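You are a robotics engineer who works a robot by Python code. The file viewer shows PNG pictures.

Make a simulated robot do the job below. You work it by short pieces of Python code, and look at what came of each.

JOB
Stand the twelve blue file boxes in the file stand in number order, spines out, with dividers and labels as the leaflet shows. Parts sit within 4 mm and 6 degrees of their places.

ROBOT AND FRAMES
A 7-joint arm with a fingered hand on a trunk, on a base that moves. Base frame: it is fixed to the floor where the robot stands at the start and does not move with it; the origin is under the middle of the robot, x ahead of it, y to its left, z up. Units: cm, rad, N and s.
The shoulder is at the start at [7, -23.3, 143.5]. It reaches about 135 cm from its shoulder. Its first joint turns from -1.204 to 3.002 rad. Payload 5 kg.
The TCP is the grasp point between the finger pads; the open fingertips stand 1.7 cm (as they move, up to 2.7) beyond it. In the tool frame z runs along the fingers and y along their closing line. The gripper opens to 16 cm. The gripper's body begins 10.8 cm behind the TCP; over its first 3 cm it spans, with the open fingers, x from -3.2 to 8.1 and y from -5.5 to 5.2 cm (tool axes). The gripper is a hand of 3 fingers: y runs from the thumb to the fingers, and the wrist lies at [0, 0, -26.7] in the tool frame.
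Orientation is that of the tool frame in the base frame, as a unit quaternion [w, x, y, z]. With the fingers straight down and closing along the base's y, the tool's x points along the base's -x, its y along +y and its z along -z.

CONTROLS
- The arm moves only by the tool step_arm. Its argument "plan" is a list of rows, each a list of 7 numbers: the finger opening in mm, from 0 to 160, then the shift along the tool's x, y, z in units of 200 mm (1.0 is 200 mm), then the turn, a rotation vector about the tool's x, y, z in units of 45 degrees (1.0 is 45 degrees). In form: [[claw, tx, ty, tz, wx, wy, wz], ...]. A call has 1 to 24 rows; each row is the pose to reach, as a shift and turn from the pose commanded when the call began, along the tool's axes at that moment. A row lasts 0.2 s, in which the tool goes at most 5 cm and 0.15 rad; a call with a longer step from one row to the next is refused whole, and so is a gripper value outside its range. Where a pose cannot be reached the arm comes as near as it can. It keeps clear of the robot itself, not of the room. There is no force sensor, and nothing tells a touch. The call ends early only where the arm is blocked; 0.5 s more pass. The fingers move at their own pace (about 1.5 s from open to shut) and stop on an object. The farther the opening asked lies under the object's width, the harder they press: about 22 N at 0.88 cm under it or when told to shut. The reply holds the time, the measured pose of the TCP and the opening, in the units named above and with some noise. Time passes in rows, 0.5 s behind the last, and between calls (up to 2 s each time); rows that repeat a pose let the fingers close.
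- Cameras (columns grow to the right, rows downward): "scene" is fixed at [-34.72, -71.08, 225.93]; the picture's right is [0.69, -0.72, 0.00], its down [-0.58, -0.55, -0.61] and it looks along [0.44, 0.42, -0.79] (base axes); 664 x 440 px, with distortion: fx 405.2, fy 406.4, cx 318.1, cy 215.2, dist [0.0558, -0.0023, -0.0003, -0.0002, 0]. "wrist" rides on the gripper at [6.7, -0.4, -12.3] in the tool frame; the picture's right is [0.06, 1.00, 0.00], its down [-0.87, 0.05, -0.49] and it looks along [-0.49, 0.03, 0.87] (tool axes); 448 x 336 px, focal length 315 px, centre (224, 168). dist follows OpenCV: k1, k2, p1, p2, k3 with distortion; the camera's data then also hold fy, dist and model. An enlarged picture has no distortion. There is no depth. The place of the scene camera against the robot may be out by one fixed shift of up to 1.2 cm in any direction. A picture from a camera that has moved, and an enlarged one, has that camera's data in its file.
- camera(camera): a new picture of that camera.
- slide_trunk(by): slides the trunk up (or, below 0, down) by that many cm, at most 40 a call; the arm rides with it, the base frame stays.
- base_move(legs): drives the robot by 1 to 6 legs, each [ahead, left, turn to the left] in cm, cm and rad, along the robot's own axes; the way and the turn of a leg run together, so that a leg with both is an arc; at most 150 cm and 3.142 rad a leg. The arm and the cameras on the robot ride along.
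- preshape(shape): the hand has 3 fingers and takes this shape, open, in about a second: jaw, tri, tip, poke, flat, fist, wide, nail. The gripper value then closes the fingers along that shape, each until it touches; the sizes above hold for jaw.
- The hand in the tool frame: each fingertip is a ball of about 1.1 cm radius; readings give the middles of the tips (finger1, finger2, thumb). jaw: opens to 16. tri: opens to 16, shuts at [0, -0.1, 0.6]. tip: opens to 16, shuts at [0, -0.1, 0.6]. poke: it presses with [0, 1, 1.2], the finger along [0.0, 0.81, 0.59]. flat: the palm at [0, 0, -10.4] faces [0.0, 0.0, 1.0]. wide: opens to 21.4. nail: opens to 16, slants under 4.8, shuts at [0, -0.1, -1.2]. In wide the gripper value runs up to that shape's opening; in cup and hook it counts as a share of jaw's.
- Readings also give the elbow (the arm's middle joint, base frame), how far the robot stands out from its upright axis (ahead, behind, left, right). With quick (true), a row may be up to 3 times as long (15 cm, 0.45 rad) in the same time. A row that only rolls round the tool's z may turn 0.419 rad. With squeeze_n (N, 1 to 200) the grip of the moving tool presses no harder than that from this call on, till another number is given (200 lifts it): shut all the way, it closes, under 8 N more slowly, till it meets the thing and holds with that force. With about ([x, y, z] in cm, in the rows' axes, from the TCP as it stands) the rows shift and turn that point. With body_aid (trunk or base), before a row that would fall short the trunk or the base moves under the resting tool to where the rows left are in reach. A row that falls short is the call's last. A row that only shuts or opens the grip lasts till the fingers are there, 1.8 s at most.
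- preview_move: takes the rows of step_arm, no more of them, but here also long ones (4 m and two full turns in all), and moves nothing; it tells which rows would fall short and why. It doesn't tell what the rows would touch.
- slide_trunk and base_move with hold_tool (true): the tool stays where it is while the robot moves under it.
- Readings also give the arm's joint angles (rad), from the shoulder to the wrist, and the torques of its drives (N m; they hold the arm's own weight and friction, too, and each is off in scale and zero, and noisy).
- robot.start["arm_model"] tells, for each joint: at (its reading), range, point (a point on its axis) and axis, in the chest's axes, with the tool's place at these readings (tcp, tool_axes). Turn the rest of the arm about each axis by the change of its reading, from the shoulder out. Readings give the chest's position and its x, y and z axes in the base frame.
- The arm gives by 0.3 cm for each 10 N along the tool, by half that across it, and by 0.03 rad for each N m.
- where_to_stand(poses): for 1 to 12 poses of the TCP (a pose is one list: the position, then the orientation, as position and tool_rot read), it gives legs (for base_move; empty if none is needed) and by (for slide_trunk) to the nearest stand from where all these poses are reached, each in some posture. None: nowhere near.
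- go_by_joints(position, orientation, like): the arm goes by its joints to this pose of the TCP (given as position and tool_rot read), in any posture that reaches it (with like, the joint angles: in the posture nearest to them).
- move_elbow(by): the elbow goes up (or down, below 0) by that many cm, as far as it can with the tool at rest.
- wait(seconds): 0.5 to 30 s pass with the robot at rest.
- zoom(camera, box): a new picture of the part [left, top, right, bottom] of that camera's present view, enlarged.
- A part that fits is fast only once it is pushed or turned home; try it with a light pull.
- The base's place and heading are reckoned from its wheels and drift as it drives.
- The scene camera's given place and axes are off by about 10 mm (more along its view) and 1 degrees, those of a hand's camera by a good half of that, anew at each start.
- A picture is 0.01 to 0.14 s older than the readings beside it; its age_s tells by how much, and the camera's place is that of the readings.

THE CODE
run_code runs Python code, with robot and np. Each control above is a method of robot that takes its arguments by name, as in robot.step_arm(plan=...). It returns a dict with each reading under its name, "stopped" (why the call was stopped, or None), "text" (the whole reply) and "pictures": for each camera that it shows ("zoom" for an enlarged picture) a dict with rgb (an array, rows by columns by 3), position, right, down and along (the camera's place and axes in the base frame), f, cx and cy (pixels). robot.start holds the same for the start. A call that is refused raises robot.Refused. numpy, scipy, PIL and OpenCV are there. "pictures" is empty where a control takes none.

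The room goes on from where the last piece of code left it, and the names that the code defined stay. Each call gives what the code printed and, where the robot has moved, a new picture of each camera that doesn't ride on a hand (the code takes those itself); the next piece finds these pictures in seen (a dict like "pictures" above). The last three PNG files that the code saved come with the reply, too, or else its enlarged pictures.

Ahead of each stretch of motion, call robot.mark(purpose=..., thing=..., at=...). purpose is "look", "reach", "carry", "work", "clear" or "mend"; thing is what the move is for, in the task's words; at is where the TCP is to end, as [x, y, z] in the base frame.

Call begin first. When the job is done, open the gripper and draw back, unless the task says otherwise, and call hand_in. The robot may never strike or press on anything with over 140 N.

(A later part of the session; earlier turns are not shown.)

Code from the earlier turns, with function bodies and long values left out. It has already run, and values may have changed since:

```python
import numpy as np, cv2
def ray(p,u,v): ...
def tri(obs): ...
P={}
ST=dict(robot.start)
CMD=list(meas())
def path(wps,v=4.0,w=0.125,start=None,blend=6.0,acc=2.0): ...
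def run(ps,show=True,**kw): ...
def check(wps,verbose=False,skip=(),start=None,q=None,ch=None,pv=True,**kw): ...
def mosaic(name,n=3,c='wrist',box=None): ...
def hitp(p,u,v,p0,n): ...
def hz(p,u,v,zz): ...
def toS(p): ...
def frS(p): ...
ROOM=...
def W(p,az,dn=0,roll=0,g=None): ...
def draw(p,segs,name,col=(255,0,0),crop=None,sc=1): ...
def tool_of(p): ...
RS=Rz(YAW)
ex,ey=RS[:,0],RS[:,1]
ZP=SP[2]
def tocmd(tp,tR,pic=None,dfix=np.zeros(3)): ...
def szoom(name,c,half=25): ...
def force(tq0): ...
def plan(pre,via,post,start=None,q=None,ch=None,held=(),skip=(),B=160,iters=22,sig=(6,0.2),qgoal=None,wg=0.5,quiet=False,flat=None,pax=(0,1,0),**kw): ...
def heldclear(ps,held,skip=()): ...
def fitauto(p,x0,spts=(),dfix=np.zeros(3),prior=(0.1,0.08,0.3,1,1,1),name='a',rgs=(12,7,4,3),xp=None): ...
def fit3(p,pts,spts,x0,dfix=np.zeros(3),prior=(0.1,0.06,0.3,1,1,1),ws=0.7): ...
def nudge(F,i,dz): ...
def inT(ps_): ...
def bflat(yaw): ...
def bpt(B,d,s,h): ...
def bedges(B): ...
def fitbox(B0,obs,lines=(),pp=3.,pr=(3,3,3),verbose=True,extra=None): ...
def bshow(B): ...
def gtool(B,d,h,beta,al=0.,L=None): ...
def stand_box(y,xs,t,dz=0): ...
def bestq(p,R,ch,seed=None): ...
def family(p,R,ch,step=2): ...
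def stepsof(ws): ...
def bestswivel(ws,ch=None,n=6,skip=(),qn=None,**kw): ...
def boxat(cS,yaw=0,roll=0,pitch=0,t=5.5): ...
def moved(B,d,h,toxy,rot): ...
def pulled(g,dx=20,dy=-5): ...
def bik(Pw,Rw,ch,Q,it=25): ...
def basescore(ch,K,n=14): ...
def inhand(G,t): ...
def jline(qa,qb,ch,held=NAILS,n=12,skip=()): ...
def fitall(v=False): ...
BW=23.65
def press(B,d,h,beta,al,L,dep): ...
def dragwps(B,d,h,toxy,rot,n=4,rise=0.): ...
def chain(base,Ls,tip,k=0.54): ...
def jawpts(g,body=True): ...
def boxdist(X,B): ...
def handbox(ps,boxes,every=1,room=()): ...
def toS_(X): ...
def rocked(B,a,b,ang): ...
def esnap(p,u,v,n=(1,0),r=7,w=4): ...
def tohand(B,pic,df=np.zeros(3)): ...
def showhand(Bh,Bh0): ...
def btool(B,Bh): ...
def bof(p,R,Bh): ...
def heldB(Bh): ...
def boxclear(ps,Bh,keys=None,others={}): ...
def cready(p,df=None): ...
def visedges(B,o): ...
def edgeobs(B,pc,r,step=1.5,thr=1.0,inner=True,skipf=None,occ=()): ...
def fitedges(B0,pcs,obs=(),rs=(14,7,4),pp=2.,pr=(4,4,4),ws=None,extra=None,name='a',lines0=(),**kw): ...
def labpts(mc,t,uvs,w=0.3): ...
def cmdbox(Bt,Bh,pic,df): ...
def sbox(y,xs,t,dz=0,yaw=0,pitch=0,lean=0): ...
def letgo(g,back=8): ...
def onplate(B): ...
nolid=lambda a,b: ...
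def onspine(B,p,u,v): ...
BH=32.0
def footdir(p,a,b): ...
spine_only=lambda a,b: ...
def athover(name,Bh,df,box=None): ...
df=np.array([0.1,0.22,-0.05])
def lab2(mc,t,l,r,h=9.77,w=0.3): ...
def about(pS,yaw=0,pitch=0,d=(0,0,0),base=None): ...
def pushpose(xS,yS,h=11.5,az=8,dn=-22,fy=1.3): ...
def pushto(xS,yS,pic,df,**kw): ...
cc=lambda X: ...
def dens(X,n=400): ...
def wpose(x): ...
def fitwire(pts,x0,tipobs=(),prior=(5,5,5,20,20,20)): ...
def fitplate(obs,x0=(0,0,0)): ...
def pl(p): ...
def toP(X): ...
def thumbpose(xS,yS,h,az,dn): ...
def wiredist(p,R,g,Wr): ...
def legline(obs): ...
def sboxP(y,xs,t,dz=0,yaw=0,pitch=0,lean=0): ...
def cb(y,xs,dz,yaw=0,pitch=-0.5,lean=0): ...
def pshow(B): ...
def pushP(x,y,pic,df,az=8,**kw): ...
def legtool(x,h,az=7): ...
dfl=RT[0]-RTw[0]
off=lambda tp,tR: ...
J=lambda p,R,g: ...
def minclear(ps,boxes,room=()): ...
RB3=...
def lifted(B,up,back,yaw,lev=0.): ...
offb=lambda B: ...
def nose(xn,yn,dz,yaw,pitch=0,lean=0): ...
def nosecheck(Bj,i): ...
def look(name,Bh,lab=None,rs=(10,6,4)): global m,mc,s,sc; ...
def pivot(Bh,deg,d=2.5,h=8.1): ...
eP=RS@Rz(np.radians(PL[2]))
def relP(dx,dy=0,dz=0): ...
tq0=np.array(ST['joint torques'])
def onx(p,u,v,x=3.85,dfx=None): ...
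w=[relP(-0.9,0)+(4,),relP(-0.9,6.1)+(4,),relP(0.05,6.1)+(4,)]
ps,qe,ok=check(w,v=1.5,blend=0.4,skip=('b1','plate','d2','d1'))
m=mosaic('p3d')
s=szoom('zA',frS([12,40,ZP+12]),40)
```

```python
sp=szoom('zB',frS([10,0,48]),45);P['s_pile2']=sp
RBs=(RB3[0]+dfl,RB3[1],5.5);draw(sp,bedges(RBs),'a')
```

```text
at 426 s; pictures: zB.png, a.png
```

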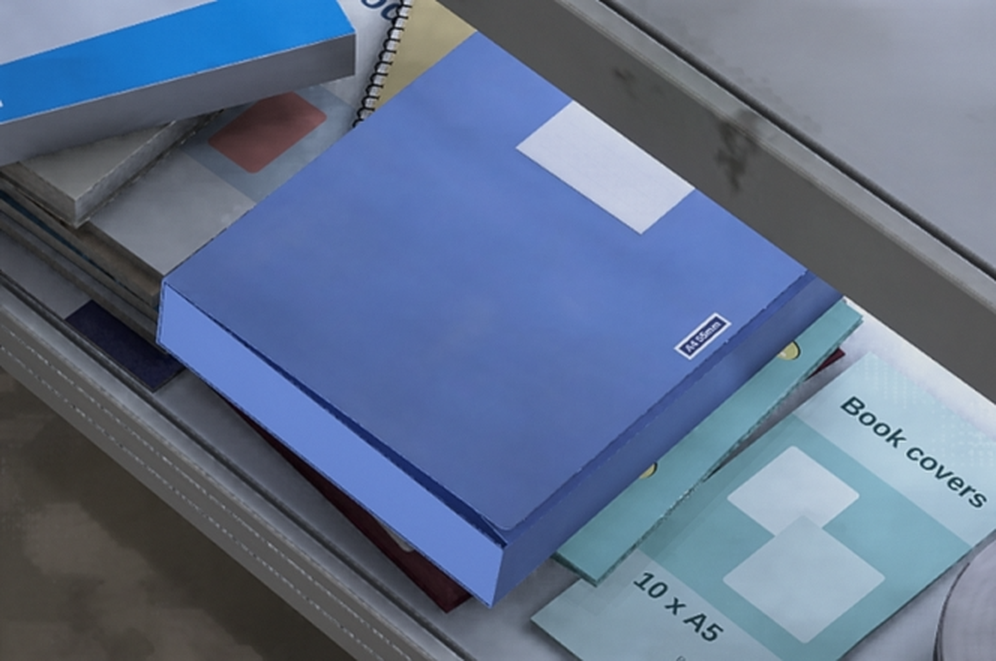

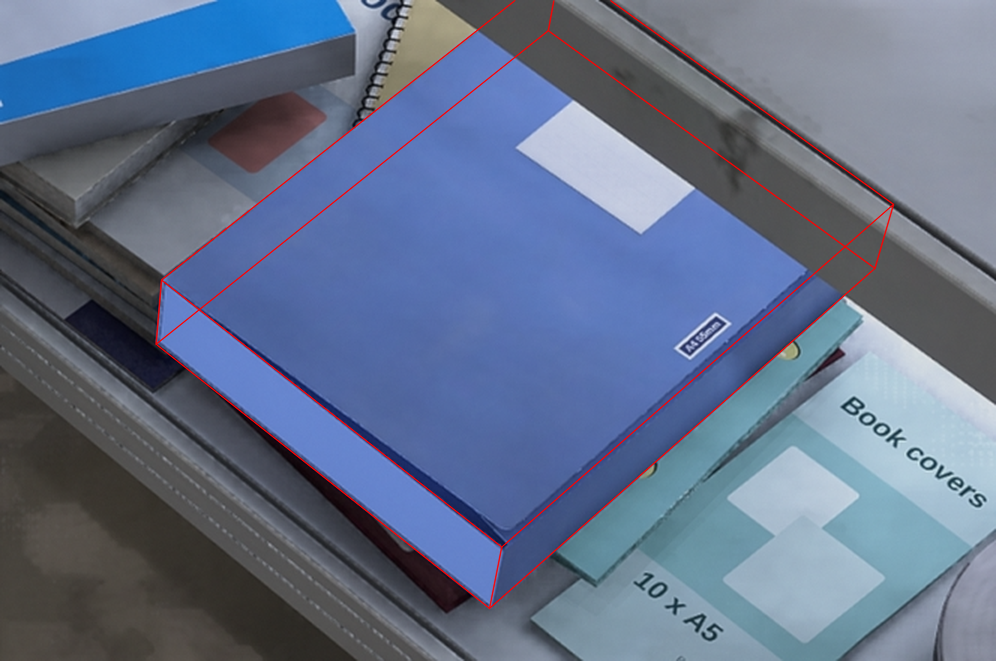

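```python
r4,r6,r2,r3=[cready(P[k],dfl) for k in('r4','r6','r2','r3')];spc=cready(sp)
for nm,ob in[('red corner',[(r4,363,462),(r6,85,414),(spc,447,611)]),('grey corner',[(r4,370,447),(r6,172,398),(spc,408,552)]),('red far corner',[(r6,178,420),(spc,470,597)]),('covers corner',[(r4,410,546),(spc,531,620)])]:
    X,e=tri(ob);print(nm,toS(X),e)
# edges as planes from two views
def edge2(a,b):
    N=[];c=[]
    for pc,p1,p2 in(a,b):
        o,d1=ray(pc,*p1);_,d2=ray(pc,*p2);n=np.cross(d1,d2);n/=np.linalg.norm(n);N.append(n);c.append(n@o)
    return lambda y:toS(np.linalg.solve(np.array(N+[ey]),np.array(c+[ey@frS([0,y,0])])))
e=edge2((r6,(0,300),(85,414)),(spc,(222,400),(447,611)));print('red front edge',e(0),e(8))
e=edge2((r4,(128,0),(365,440)),(r6,(0,90),(183,375)));print('grey top edge',e(0),e(8))
for zz in(42,43,44):print('teal corner',toS(hz(sp,597,581,zz)),'left books',toS(hz(sp,163,280,zz+1)),toS(hz(sp,80,232,zz+1)),'notes',toS(hz(sp,355,78,zz+3)))
```

```text
red corner [-0.01 -6.58 39.85] [1.47, 1.22, 0.53]
grey corner [-0.4  -4.08 42.35] [0.08, 0.15, 0.22]
red far corner [ 0.61 -7.67 40.91] [0.18, 0.18]
covers corner [ -0.39 -12.19  42.47] [0.96, 0.96]
red front edge [ 0.39 -0.   39.17] [ 0.52  8.   40.09]
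grey top edge [ 6.35  0.   38.33] [ 6.9   8.   38.37]
teal corner [  5.3  -12.14  42.  ] left books [ 2.68 18.14 43.  ] [ 1.79 23.9  43.  ] notes [19.61 20.49 45.  ]
teal corner [  4.69 -12.64  43.  ] left books [ 2.08 17.47 44.  ] [ 1.2 23.2 44. ] notes [18.91 19.8  46.  ]
teal corner [  4.08 -13.14  44.  ] left books [ 1.48 16.8  45.  ] [ 0.6  22.49 45.  ] notes [18.21 19.11 47.  ]
at 426 s; pictures: none, as the robot has not moved
```

```python
GE=(5,1.4,85);gp,gR=gtool(RB3,*GE);pre=(gp-gR[:,2]*6.5,gR)
ROOM['b1']=([4.7,39,92],[29.5,56,124.5]);ROOM['pileR']=([-2.2,-12,0],[32,14,52])
RB4=moved(RB3,BW/2,BH/2,(7.8,-0.8),22);bshow(RB4);print([toS(bpt(RB4,d,1,h)) for d in(0,BW) for h in(0,BH)])
wps,qe,c=plan([relP(-3,-0.3)+(4,)],[W([-12,34,92],2,-5,-25,30),W([-16,16,66],0,5,-70,65)],[(pre[0]-ex*4+[0,0,1.5],gR,78),pre+(78,)],cl=4,sc=10.5,sig=(4,0.15))
ps,qe,ok=check(wps,True,skip=('b1','plate'));minclear(ps[2:],{'RB':RB3},('mid','plate','low'))
G4=(2.4,8.1,36)
check([(gp,gR),gtool(RB4,*GE),gtool(RB4,2,-3,75),gtool(RB4,-3,4,36),gtool(RB4,*G4)],start=pre,q=qe,skip=('pileR',));
```

```text
flat: spine corner (cover) [-11.71   2.7   50.31] open corner [ -1.53 -18.55  48.23] centre [ 7.8  -0.8  47.05] yaw 25.4 rise d/h -5.1 1.9
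[array([-11.75,   3.22,  44.84]), array([17.13, 16.95, 45.88]), array([ -1.58, -18.03,  42.75]), array([27.31, -4.3 , 43.8 ])]
cost 1.4 margin 0.71 self 12.9 clr 4.0 err 0.0 qend [-0.07  0.62  0.13  1.38  0.71 -0.33  0.66]
  via [-8. 39. 93.] az 6 dn -20 y_z 0.34
  via [-10.  19.  63.] az 2 dn -6 y_z 0.89
0 [ 85.  70. 104.] [ 0.87  0.37  0.16  1.21  0.48 -0.16  1.42] e 0.00 self 13.8 elb [20. 50. 70.] clr 9 mid 14
3 [79. 66. 98.] [ 0.67  0.39  0.13  1.45  0.55 -0.26  1.26] e 0.00 self 13.0 elb [16. 44. 62.] clr 14 mid 14
6 [74. 60. 90.] [ 0.46  0.45  0.13  1.6   0.62 -0.32  1.09] e 0.00 self 13.2 elb [12. 35. 57.] clr 19 mid 14
9 [73. 54. 80.] [ 0.28  0.5   0.15  1.63  0.65 -0.36  0.98] e 0.00 self 14.0 elb [ 9. 27. 55.] clr 21 mid 14
12 [72. 47. 70.] [ 0.14  0.54  0.16  1.62  0.68 -0.37  0.86] e 0.00 self 14.8 elb [ 6. 20. 54.] clr 25 mid 14
15 [71. 41. 61.] [ 0.01  0.57  0.16  1.58  0.72 -0.37  0.75] e 0.00 self 15.4 elb [ 3. 14. 54.] clr 22 pileR 14
18 [69. 34. 52.] [-0.1   0.6   0.15  1.51  0.74 -0.37  0.66] e 0.00 self 15.9 elb [ 1. 10. 54.] clr 22 pileR 14
21 [72. 31. 48.] [-0.07  0.62  0.13  1.38  0.7  -0.33  0.66] e 0.00 self 16.3 elb [ 2. 11. 55.] clr 19 pileR 14
21 [72. 31. 48.] [-0.07  0.62  0.13  1.38  0.7  -0.33  0.66] e 0.00 self 16.3 elb [ 2. 11. 55.] clr 19 pileR 14
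rows 22 min self 13.0 margin 0.73 err 0.000 clr 9 mid 14 qend [-0.07  0.62  0.13  1.38  0.7  -0.33  0.66]
every row is in reach
{'RB': (4.3, 19, 0), 'mid': (3.5, 3, 8), 'plate': (4.9, 2, 8), 'low': (6.0, 19, 16)}
rows 16 min self 13.5 margin 0.35 err 0.000 clr 14 pileL 14 qend [ 0.28  0.5   0.13  1.07  1.07 -0.39  0.39]
at 426 s; pictures: scene
```

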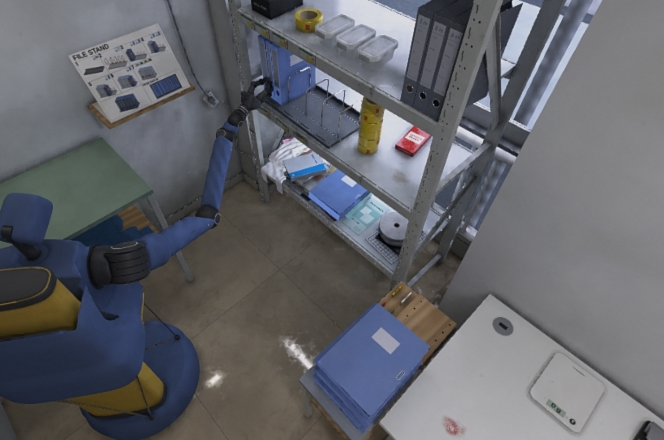

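```python
ps,qe,ok=check(wps,skip=('b1','plate'),blend=4)
robot.mark(purpose='reach',thing='file box A-04',at=list(map(float,gp)))
if ok:run(ps);m=mosaic('q1');draw(m,bedges(RB3),'a')
```

```text
rows 22 min self 13.0 margin 0.72 err 0.000 clr 9 mid 14 qend [-0.07  0.62  0.13  1.38  0.7  -0.33  0.66]
every row is in reach
t 431.1 pos [72.52 31.71 47.95] err [ 0.14  0.25 -0.07] [0.18 0.05 0.4 ] open 7.7 elbow [2.35, 10.26, 55.04] q [-0.07  0.62  0.13  1.4   0.71 -0.34  0.65]
at 431 s; pictures: scene, q1.png, a.png
```

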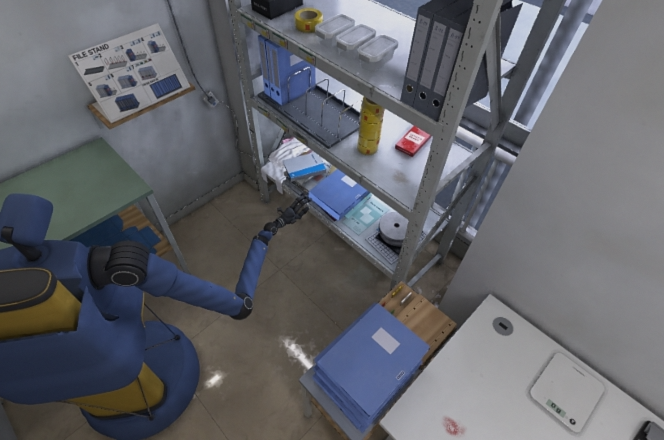

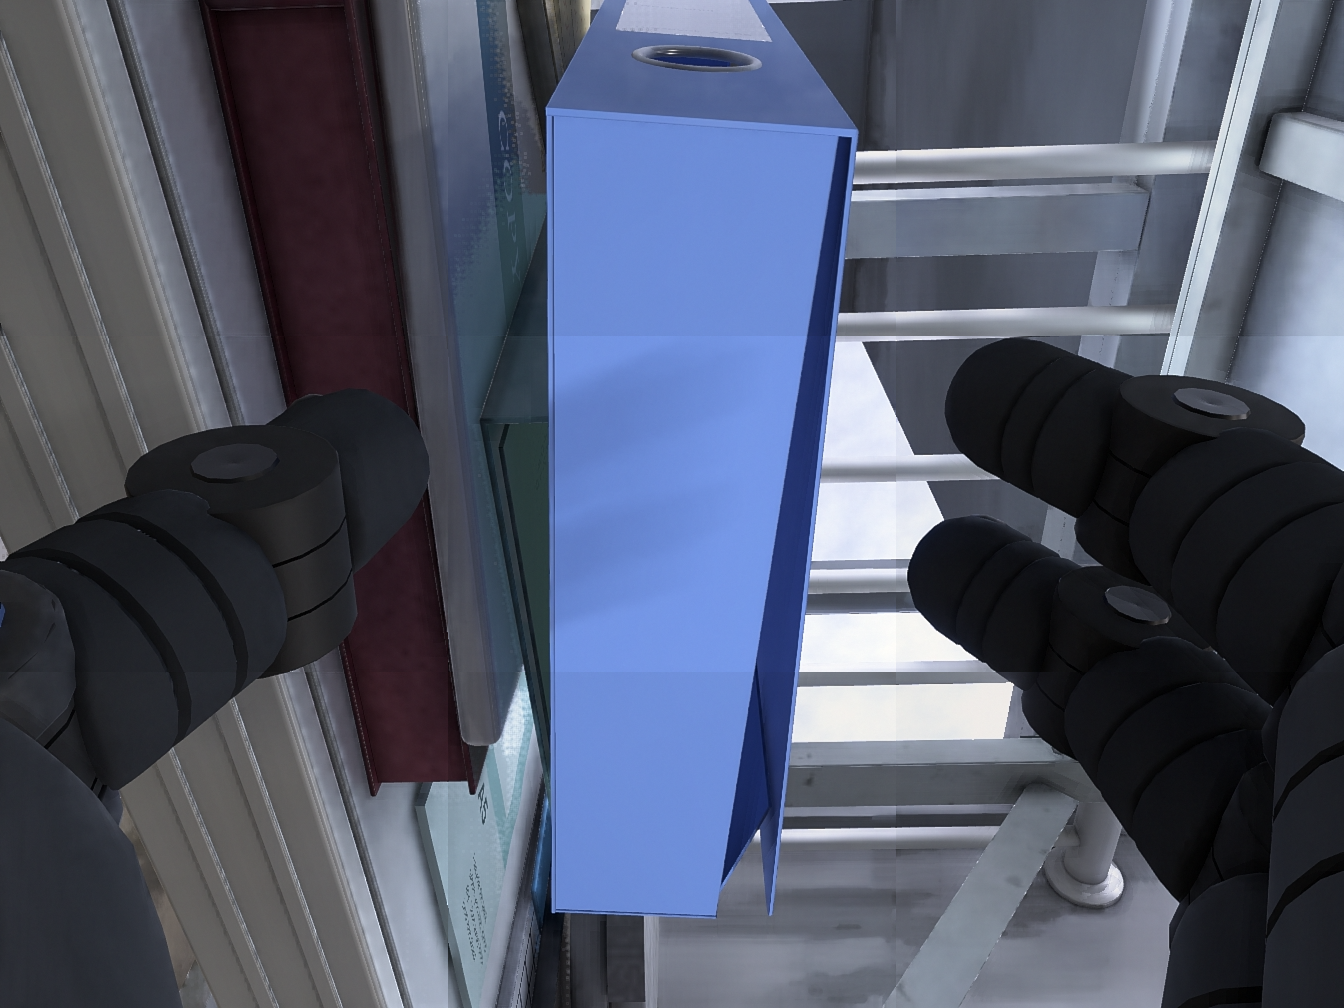

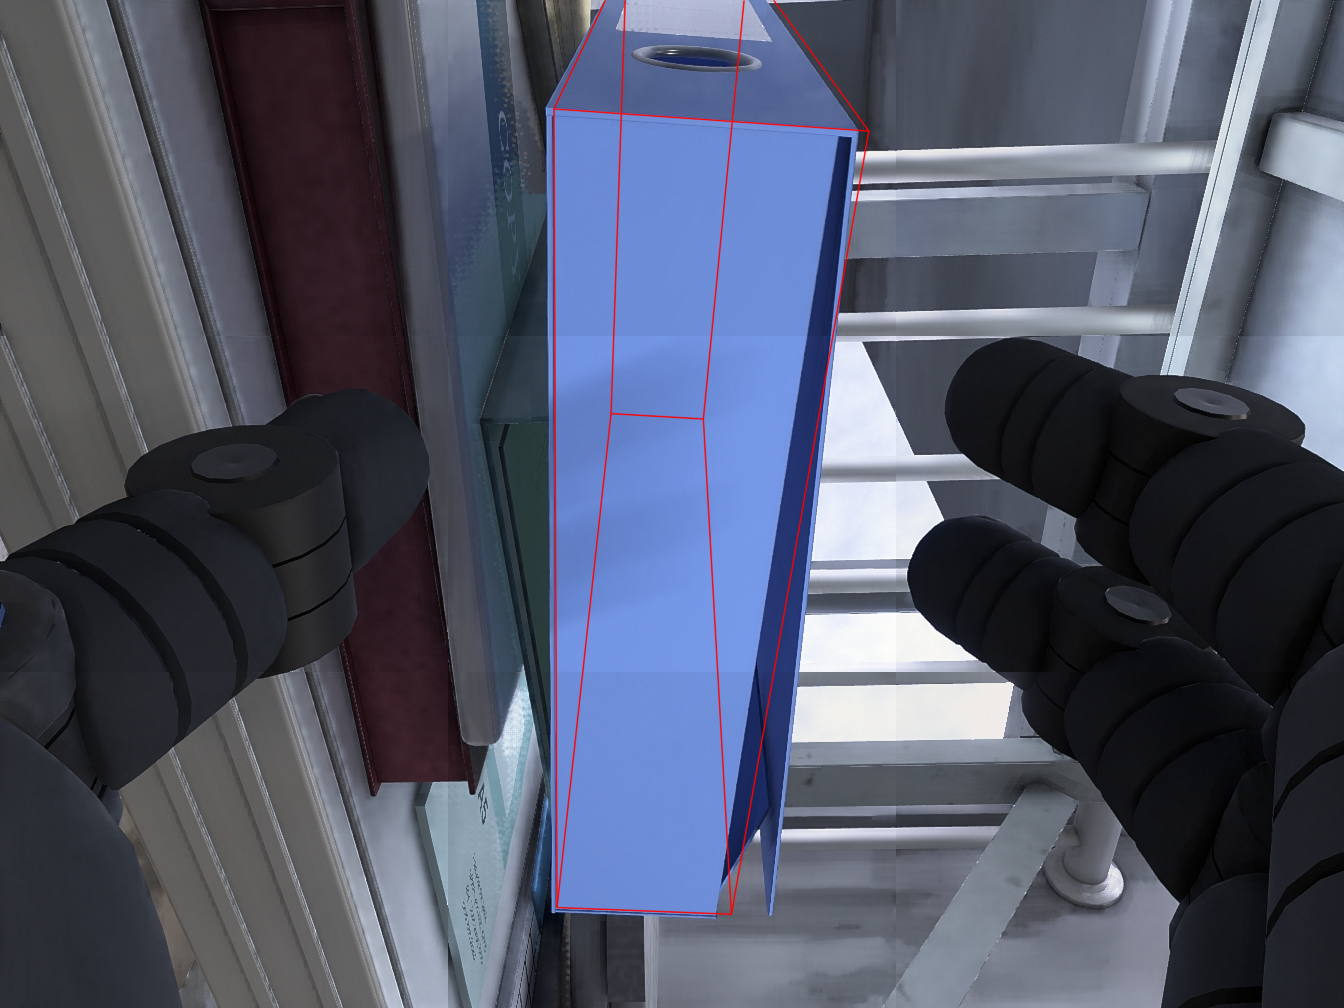

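```python
mc=cready(m)
RB3=fitbox(RB3,[(mc,(0,-1,0),858,129),(mc,(0,1,0),546,107),(mc,(BW,1,0),553,913),(mc,(0,0,6.22),697,59,0.5)],[(mc,(0,1,0),(0,1,32),603,2),(mc,(0,-1,0),(0,-1,32),767,2)],pp=1,pr=(1,1,1))
e=edge2((cready(P['r4']),(160,0),(380,440)),(mc,(414,3),(497,740)));print('grey top edge',e(-4),e(3),e(8))
n=RB3[1][:,1]
for gap in(2.2,2.6):print('teal corner',toS(hitp(m,482,420,bpt(RB3,0,1,0)+n*gap,n)),toS(hitp(m,545,235,bpt(RB3,0,1,0)+n*gap,n)),toS(hitp(m,548,795,bpt(RB3,0,1,0)+n*gap,n)))
gp,gR=gtool(RB3,5,1.4,85);print('thumb',toS(gp+gR@[0,-(1.12+3.5),0.5]))
```

```text
res [ 1.  -0.3 -0.8  0.2 -0.1 -0.5 -0.5  0.5 -0.4  0.4] sd [0.05 0.01 0.01] [0.08 0.12 0.1 ]
  flat: spine corner (cover) [-2.07 12.54 51.  ] open corner [ -0.9  -10.99  48.84] centre [14.48  1.82 47.17] yaw 2.8 rise d/h -5.2 -0.1
grey top edge [ 0.94 -4.   42.02] [ 1.18  3.   42.24] [ 1.36  8.   42.4 ]
teal corner [ 2.48  4.9  42.54] [16.92  5.84 42.55] [ 17.08 -25.12  39.71]
teal corner [ 4.59  3.89 42.04] [20.4   4.93 42.05] [ 20.58 -28.98  38.94]
thumb [-0.51  8.31 43.2 ]
at 431 s; pictures: none, as the robot has not moved
```

```python
GE=(5,1.8,85);gp,gR=gtool(RB3,*GE);g_=tocmd(gp+RB3[1][:,1]*-0.2,gR,m)
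ps,qe,ok=check([g_+(74,)],v=1.8,skip=('pileR','low'))
if ok:
    run(ps,show=False);p,R=CMD;run([(p,R,0.)]*2,show=False);print(ST['fingertips']);tq0=np.array(ST['joint torques'])
    c0=toS(bpt(RB3,BW/2,0,BH/2));wps=dragwps(RB3,BW/2,BH/2,(7.8,-1.2),22,4,rise=0.2)
    robot.mark(purpose='work',thing='file box A-04',at=list(map(float,wps[-1][0])))
    ps,qe,ok=check(wps,v=1.6,w=0.06,skip=('pileR','low'))
    if ok:run(ps);print(force(tq0),ST['fingertips']);m=mosaic('q2');sp=szoom('zB',frS([10,0,48]),45)
```

```text
rows 6 min self 16.3 margin 0.77 err 0.000 clr 14 pileL 14 qend [ 0.06  0.65  0.12  1.19  0.64 -0.28  0.7 ]
every row is in reach
[[1.49, 3.42, 0.59], [-1.45, 3.36, 0.61], [-0.05, -3.74, 0.47]]
rows 10 min self 16.9 margin 0.77 err 0.000 clr 15 pileL 14 qend [-0.39  0.78  0.27  1.36  0.43  0.02  1.  ]
every row is in reach
t 436.8 pos [70.83 22.07 47.72] err [0.11 0.   0.09] [-0.09  0.35  0.16] open 5.02 elbow [0.05, -4.14, 63.08] q [-0.41  0.78  0.28  1.39  0.43  0.    1.  ]
[-14.35 -13.03   2.45] [[1.52, 3.39, 0.59], [-1.45, 3.36, 0.61], [-0.05, -3.74, 0.47]]
at 437 s; pictures: scene, q2.png, zB.png
```

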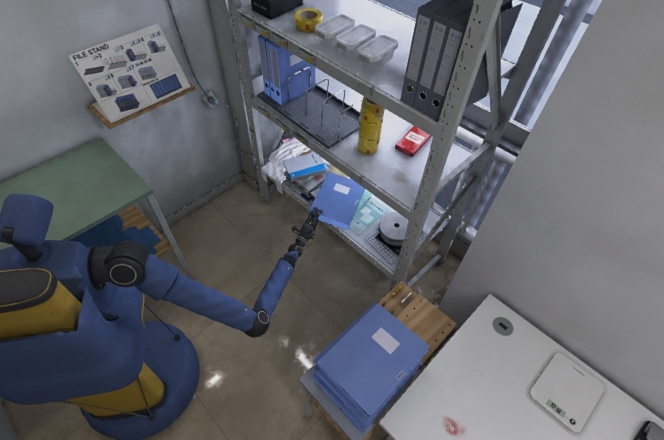

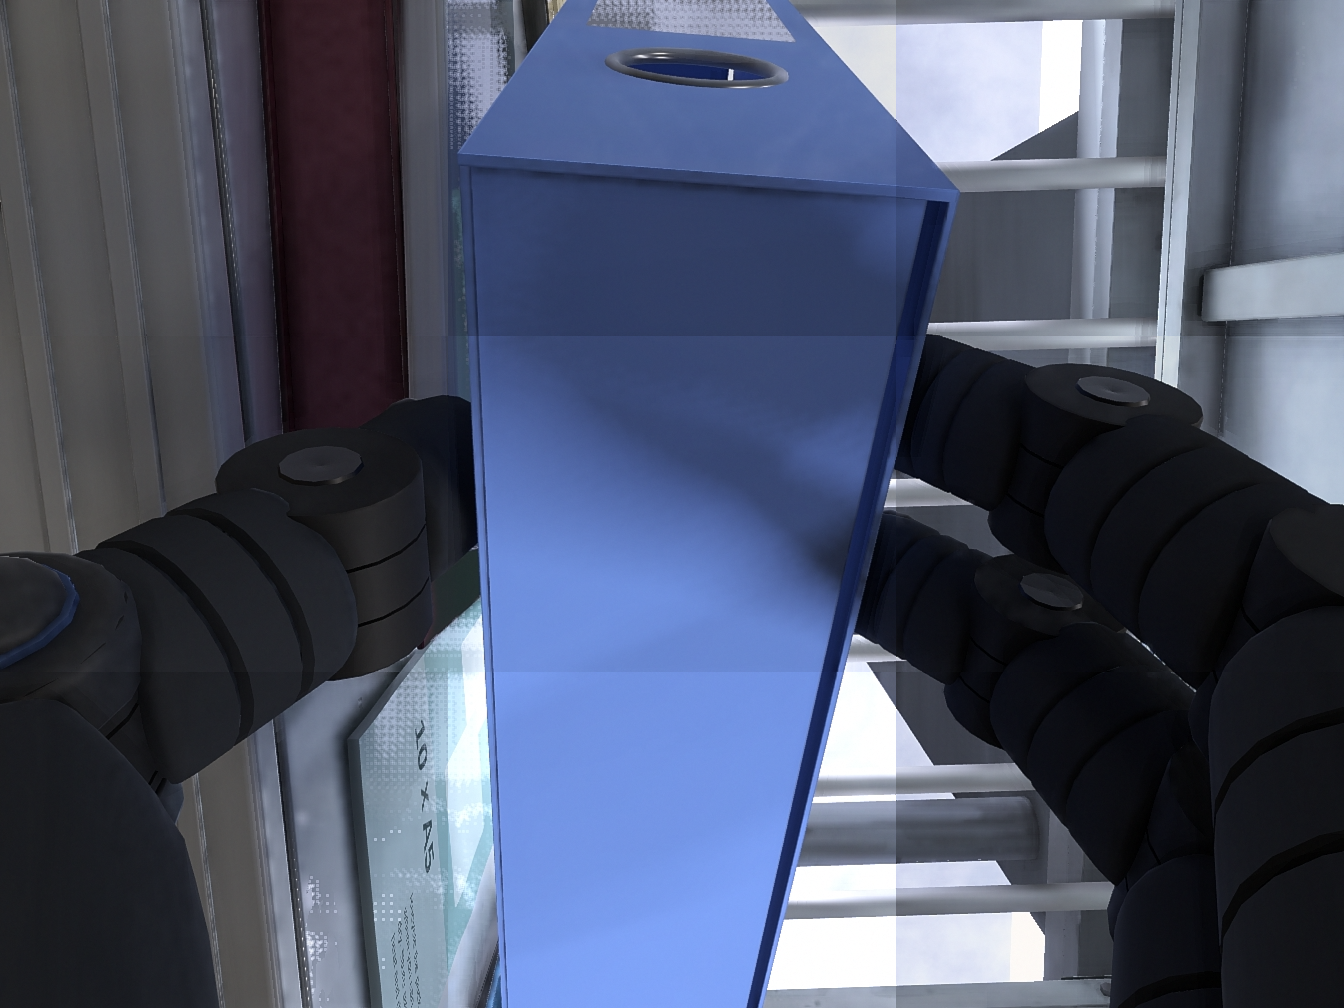

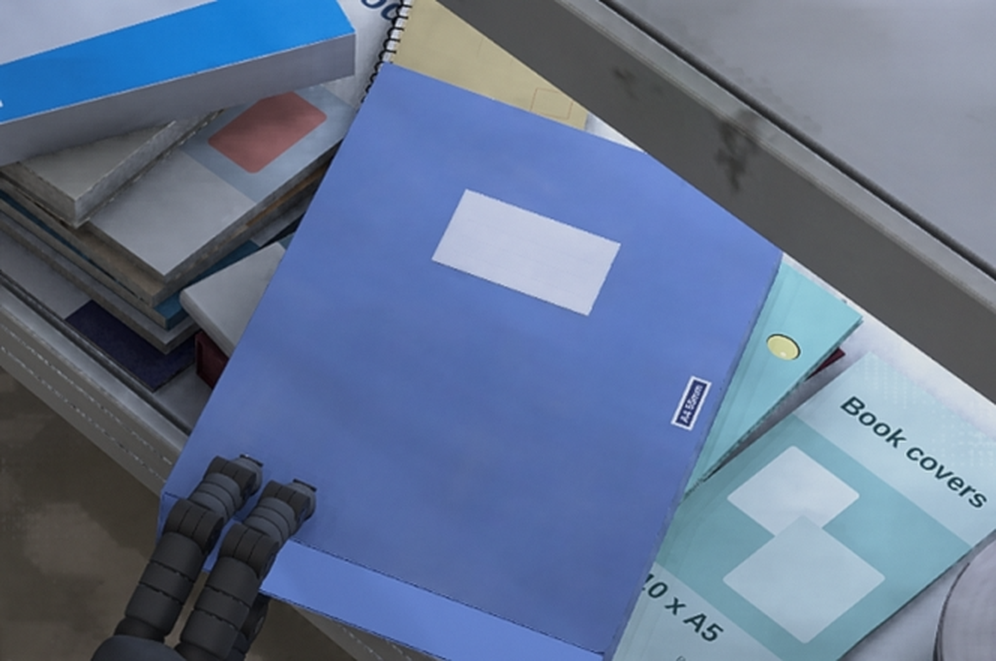

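```python
mc=cready(m);RB4=moved(RB3,BW/2,BH/2,(7.8,-1.2),22)
RB4=fitbox(RB4,[(mc,(0,-1,0),960,190),(mc,(0,1,0),457,153),(mc,(0,0,6.22),697,67,0.5)],[(mc,(0,1,0),(0,1,32),558,2),(mc,(0,-1,0),(0,-1,32),790,2),(mc,(0,1,0),(BW,1,0),503,1000)],pp=1,pr=(1,1,1))
G4=(2.5,8.6,34);gp,gR=gtool(RB4,*G4);gp=gp-[0,0,0.1]
p,R=CMD;robot.mark(purpose='reach',thing='file box A-04',at=list(map(float,gp)))
w=[tocmd(*gtool(RB4,3.2,4.0,58),m)+(80,),tocmd(gp,gR,m)+(76,)]
run([(p,R,80.)],show=False)
ps,qe,ok=check(w,v=1.8,w=0.11,blend=1.0,skip=('pileR','low'));c=minclear(ps,{'RB':RB4,'grey':(frS([0.5,12,41]),RS@np.array([[0,0,1],[-1,0,0],[0,-1,0.]]),3.5)},('low','pileL'))
sp=szoom('zB',frS([10,0,48]),45);draw(sp,bedges((RB4[0]+dfl,RB4[1],5.5)),'a')
```

```text
res [ 0.1 -0.4  0.2  0.5 -1.5 -0.4 -0.6 -0.5 -0.4] sd [0.03 0.01 0.01] [0.08 0.11 0.11]
  flat: spine corner (cover) [-11.43   2.38  50.62] open corner [ -1.62 -19.04  48.48] centre [ 7.96 -1.44 47.  ] yaw 24.6 rise d/h -5.2 0.7
rows 11 min self 14.3 margin 0.35 err 0.000 clr 13 pileL 14 qend [ 0.33  0.52  0.08  1.    1.12 -0.42  0.38]
every row is in reach
{'RB': (1.0, 9, 0), 'grey': (2.2, 10, 16), 'low': (3.3, 10, 18), 'pileL': (8.4, 10, 30)}
at 438 s; pictures: scene, zB.png, a.png
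```

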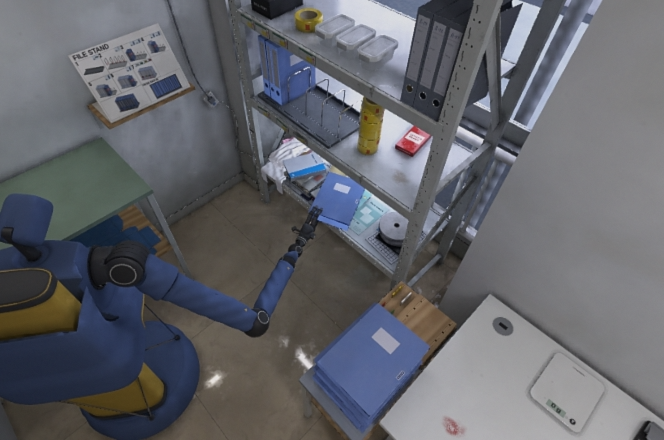

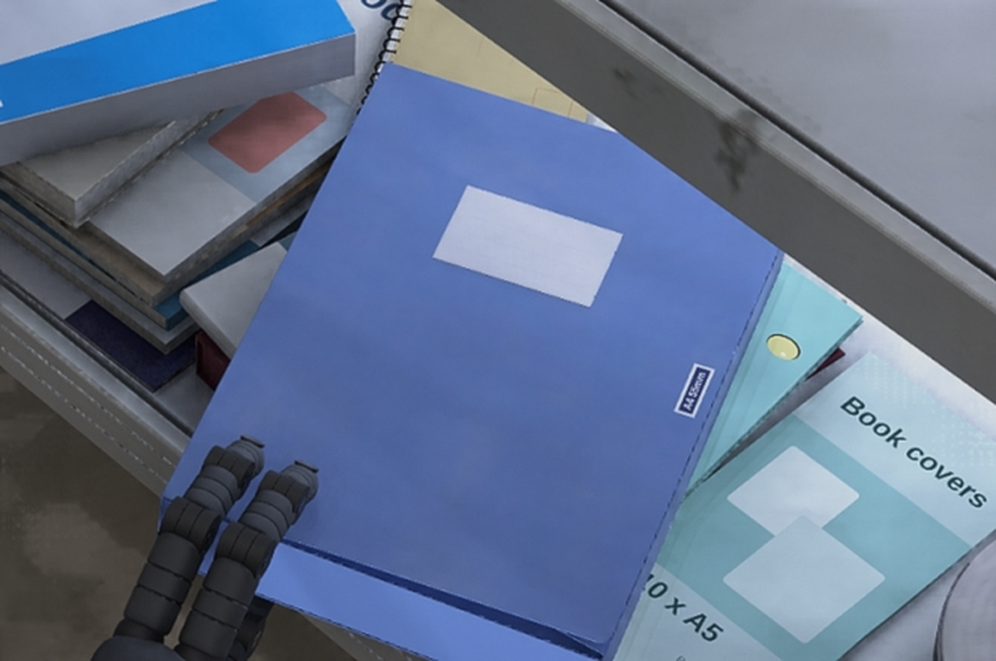

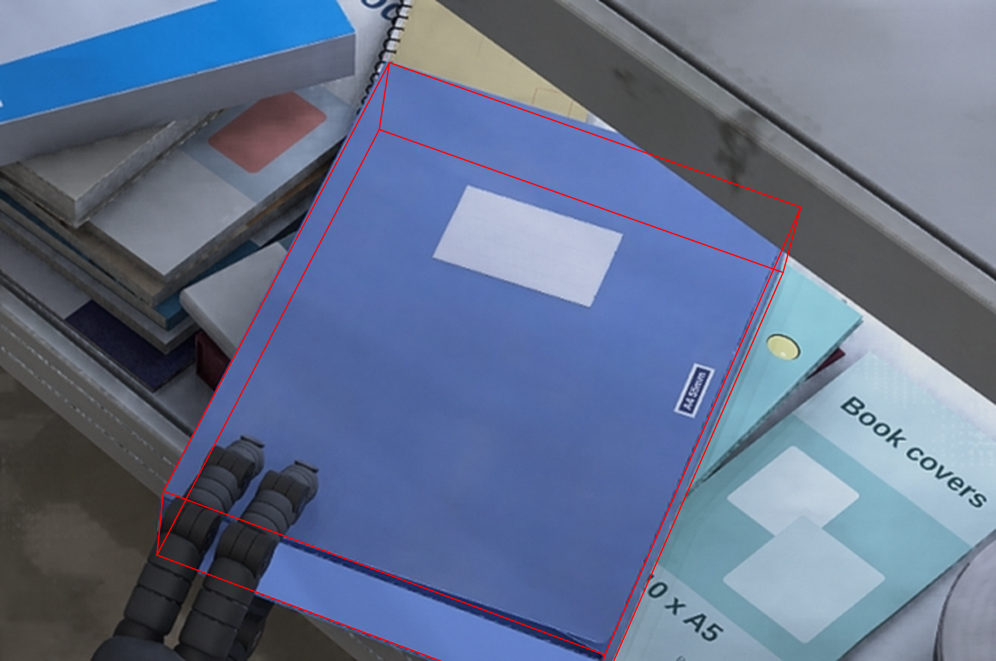

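```python
G4=(2.5,9.5,33);RB4=(RB4[0]-[0,0,0.2],RB4[1],5.5);gp,gR=gtool(RB4,*G4)
w=[tocmd(*gtool(RB4,3.2,4.3,58),m)+(80,),tocmd(gp,gR,m)+(76,)]
ps,qe,ok=check(w,v=1.8,w=0.11,blend=1.0,skip=('pileR','low'));c=minclear(ps,{'RB':RB4,'grey':(frS([0.5,12,41]),RS@np.array([[0,0,1],[-1,0,0],[0,-1,0.]]),3.5)},('low','pileL'))
if ok and c>0.6:run(ps);m=mosaic('q3');pT,RT_=tool_of(m);draw(m,bedges(RB4),'a')
```

```text
rows 11 min self 14.2 margin 0.34 err 0.000 clr 12 pileL 14 qend [ 0.37  0.51  0.08  0.94  1.12 -0.41  0.39]
every row is in reach
{'RB': (0.9, 0, 16), 'grey': (1.4, 10, 16), 'low': (2.8, 10, 18), 'pileL': (7.4, 10, 30)}
t 440.9 pos [77.54 27.69 47.53] err [ 0.27  0.1  -0.13] [-0.18  0.    0.31] open 7.64 elbow [11.64, 29.04, 56.04] q [ 0.36  0.51  0.09  0.98  1.13 -0.41  0.37]
at 441 s; pictures: scene, q3.png, a.png
```

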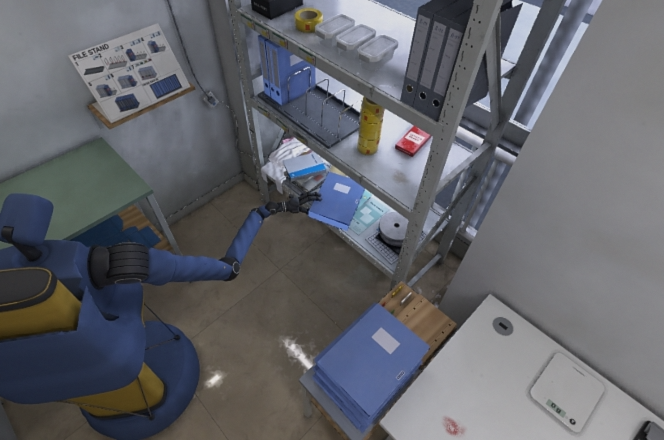

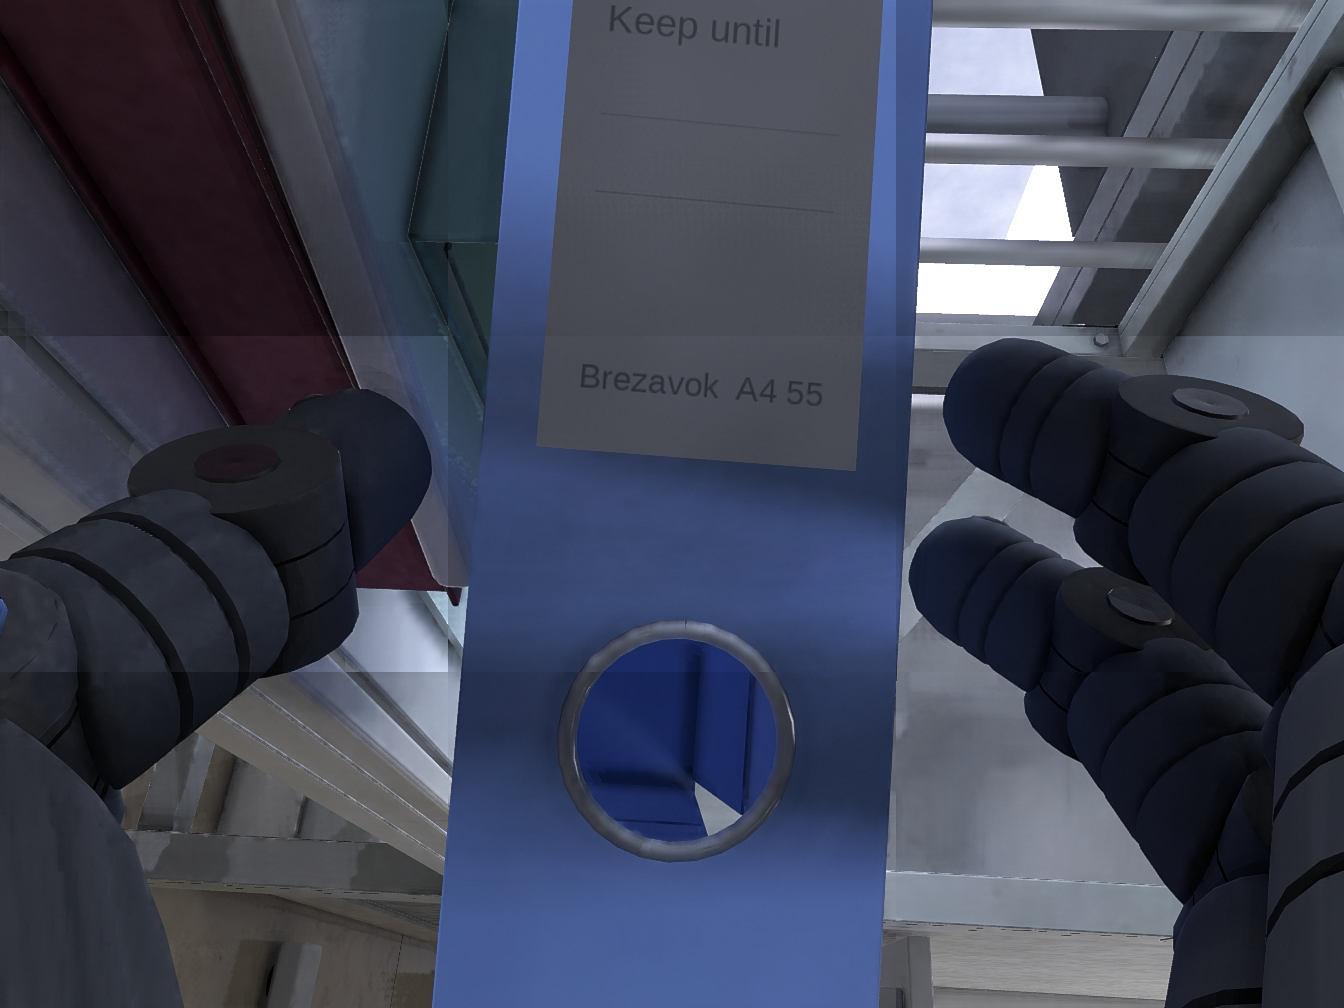

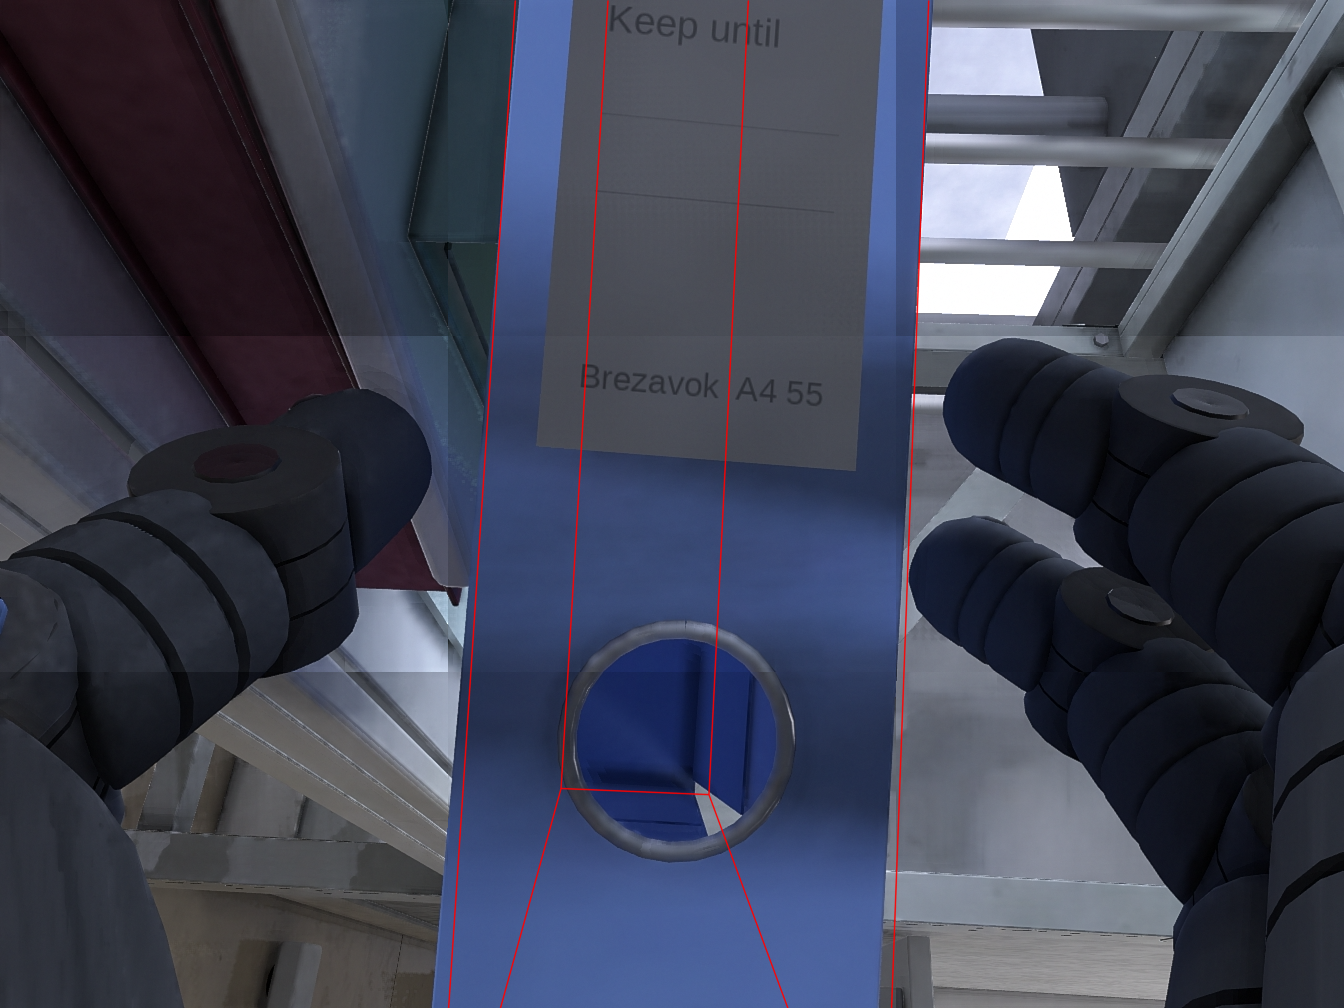

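```python
p,R=CMD;run([(p,R,0.)]*2,show=False);print(ST['fingertips'])
Bh=tohand(RB4,m);showhand(Bh,inhand(G4,5.5))
def carry(B0,Bh,ytarget,pres,vias,xs=-23,pitch=-4,skip=(),others={},v=3.5,w=0.1,yaw=-1.5,**kw):
    gp,gR=btool(B0,Bh);d0=CMD[0]-gp;dR=CMD[1]@gR.T;offb=lambda B:(btool(B,Bh)[0]+d0,dR@btool(B,Bh)[1],0)
    hov=btool(sboxP(ytarget,xs,Bh[2],2.6,yaw=yaw,pitch=pitch),Bh)+(0,)
    kw={**dict(cl=4.5,sig=(3,0.12),sc=10.5,iters=30),**kw}
    wps,qe,c=plan([offb(B) for B in pres],[offb(B) for B in vias],[hov],held=heldB(Bh),skip=skip,**kw)
    ps,qe,ok=check(wps,v=v,w=w,blend=3.5);print(boxclear(ps[2:],Bh,others=others));return ps,ok
ROOM['pileR']=([0,-14,0],[32,14,45.5])
ps,ok=carry(RB4,Bh,35.6,[lifted(RB4,1.8,0.8,0,lev=-5),lifted(RB4,5,8,4,lev=-8)],[lifted(RB4,9,20,15,lev=-14),boxat([-22,20,76],-25,65),boxat([-20,32,98],-8,28)])
robot.mark(purpose='carry',thing='file box A-04',at=list(map(float,btool(sboxP(36.2,0,5.5),Bh)[0])))
```

```text
[[1.47, 3.64, 0.63], [-1.49, 3.54, 0.6], [0.01, -3.53, 0.46]]
  in hand: turn about box axes (d,left,up) [-0.1   0.21  0.56] TCP in box [1.98 0.06 9.49]
cost 2.0 margin 0.21 self 13.0 clr 2.9 err 0.0 qend [ 0.5   0.51 -0.09  1.76  0.96 -0.15  1.32]
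  via [-20.  13.  58.] az -17 dn -9 y_z 0.96
  via [-34.  23.  67.] az -3 dn -21 y_z 0.77
  via [-31.  33. 102.] az -2 dn -44 y_z 0.20
rows 29 min self 13.1 margin 0.21 err 0.000 clr 12 green 12 qend [ 0.5   0.51 -0.08  1.76  0.95 -0.15  1.31]
every row is in reach
[(0.4, 'pileL', 0), (2.7, 'pileR', 0), (3.3, 'b1', 26), (3.3, 'mid', 10), (3.8, 'upper', 25)]
at 443 s; pictures: scene
```

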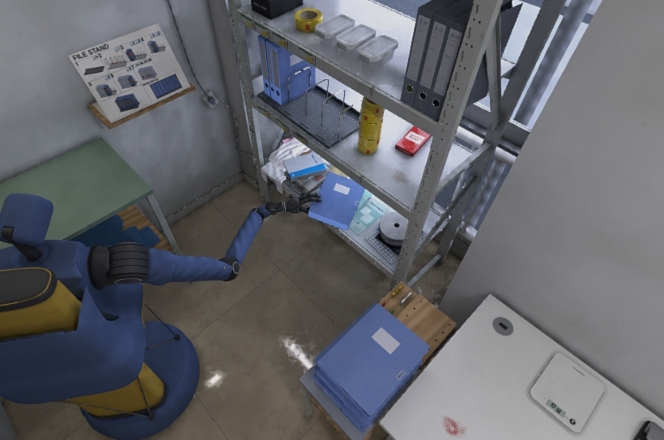

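```python
ROOM['notes']=([-1,18.5,0],[21,40,51]);c=boxclear(ps,Bh,keys=['notes']);print(c)
if ok and c[0][0]>1.2:
    run(ps);print(ST['fingertips']);m,s,Bp=athover('h4',Bh,df)
```

```text
[(1.1, 'notes', 3)]
at 443 s; pictures: none, as the robot has not moved
```

```python
ps,ok=carry(RB4,Bh,35.6,[lifted(RB4,3.0,0.8,0,lev=-5),lifted(RB4,7.5,7,2,lev=-8)],[lifted(RB4,10,20,13,lev=-14),boxat([-22,20,76],-25,65),boxat([-20,32,98],-8,28)]);c=boxclear(ps,Bh,keys=['notes']);print(c)
if ok and c[0][0]>1.5:
    run(ps);print(ST['fingertips']);m,s,Bp=athover('h4',Bh,df)
```

```text
cost 2.0 margin 0.19 self 13.0 clr 2.9 err 0.0 qend [ 0.5   0.51 -0.09  1.76  0.96 -0.15  1.32]
  via [-18.  11.  59.] az -18 dn -7 y_z 0.97
  via [-35.  22.  68.] az -2 dn -17 y_z 0.78
  via [-32.  33. 102.] az -1 dn -42 y_z 0.20
rows 29 min self 13.1 margin 0.20 err 0.000 clr 11 green 12 qend [ 0.5   0.5  -0.08  1.76  0.95 -0.15  1.31]
every row is in reach
[(2.1, 'notes', 1), (2.3, 'pileL', 0), (3.3, 'b1', 26), (3.6, 'mid', 10), (3.8, 'upper', 25)]
[(2.1, 'notes', 3)]
t 450.0 pos [ 61.61  60.83 104.13] err [ 0.02  0.05 -0.05] [ 0.09 -0.01 -0.01] open 4.99 elbow [13.53, 36.23, 57.97] q [ 0.5   0.46 -0.03  1.78  0.9  -0.13  1.27]
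[[1.5, 3.64, 0.71], [-1.48, 3.47, 0.58], [0.01, -3.53, 0.46]]
  upright: spine foot [-22.09  36.57  94.56] back foot [ 1.47 35.38 96.24] yaw -2.89 nose-down -4.08 lean-left -0.06
at 450 s; pictures: scene, h4.png, zA.png
```

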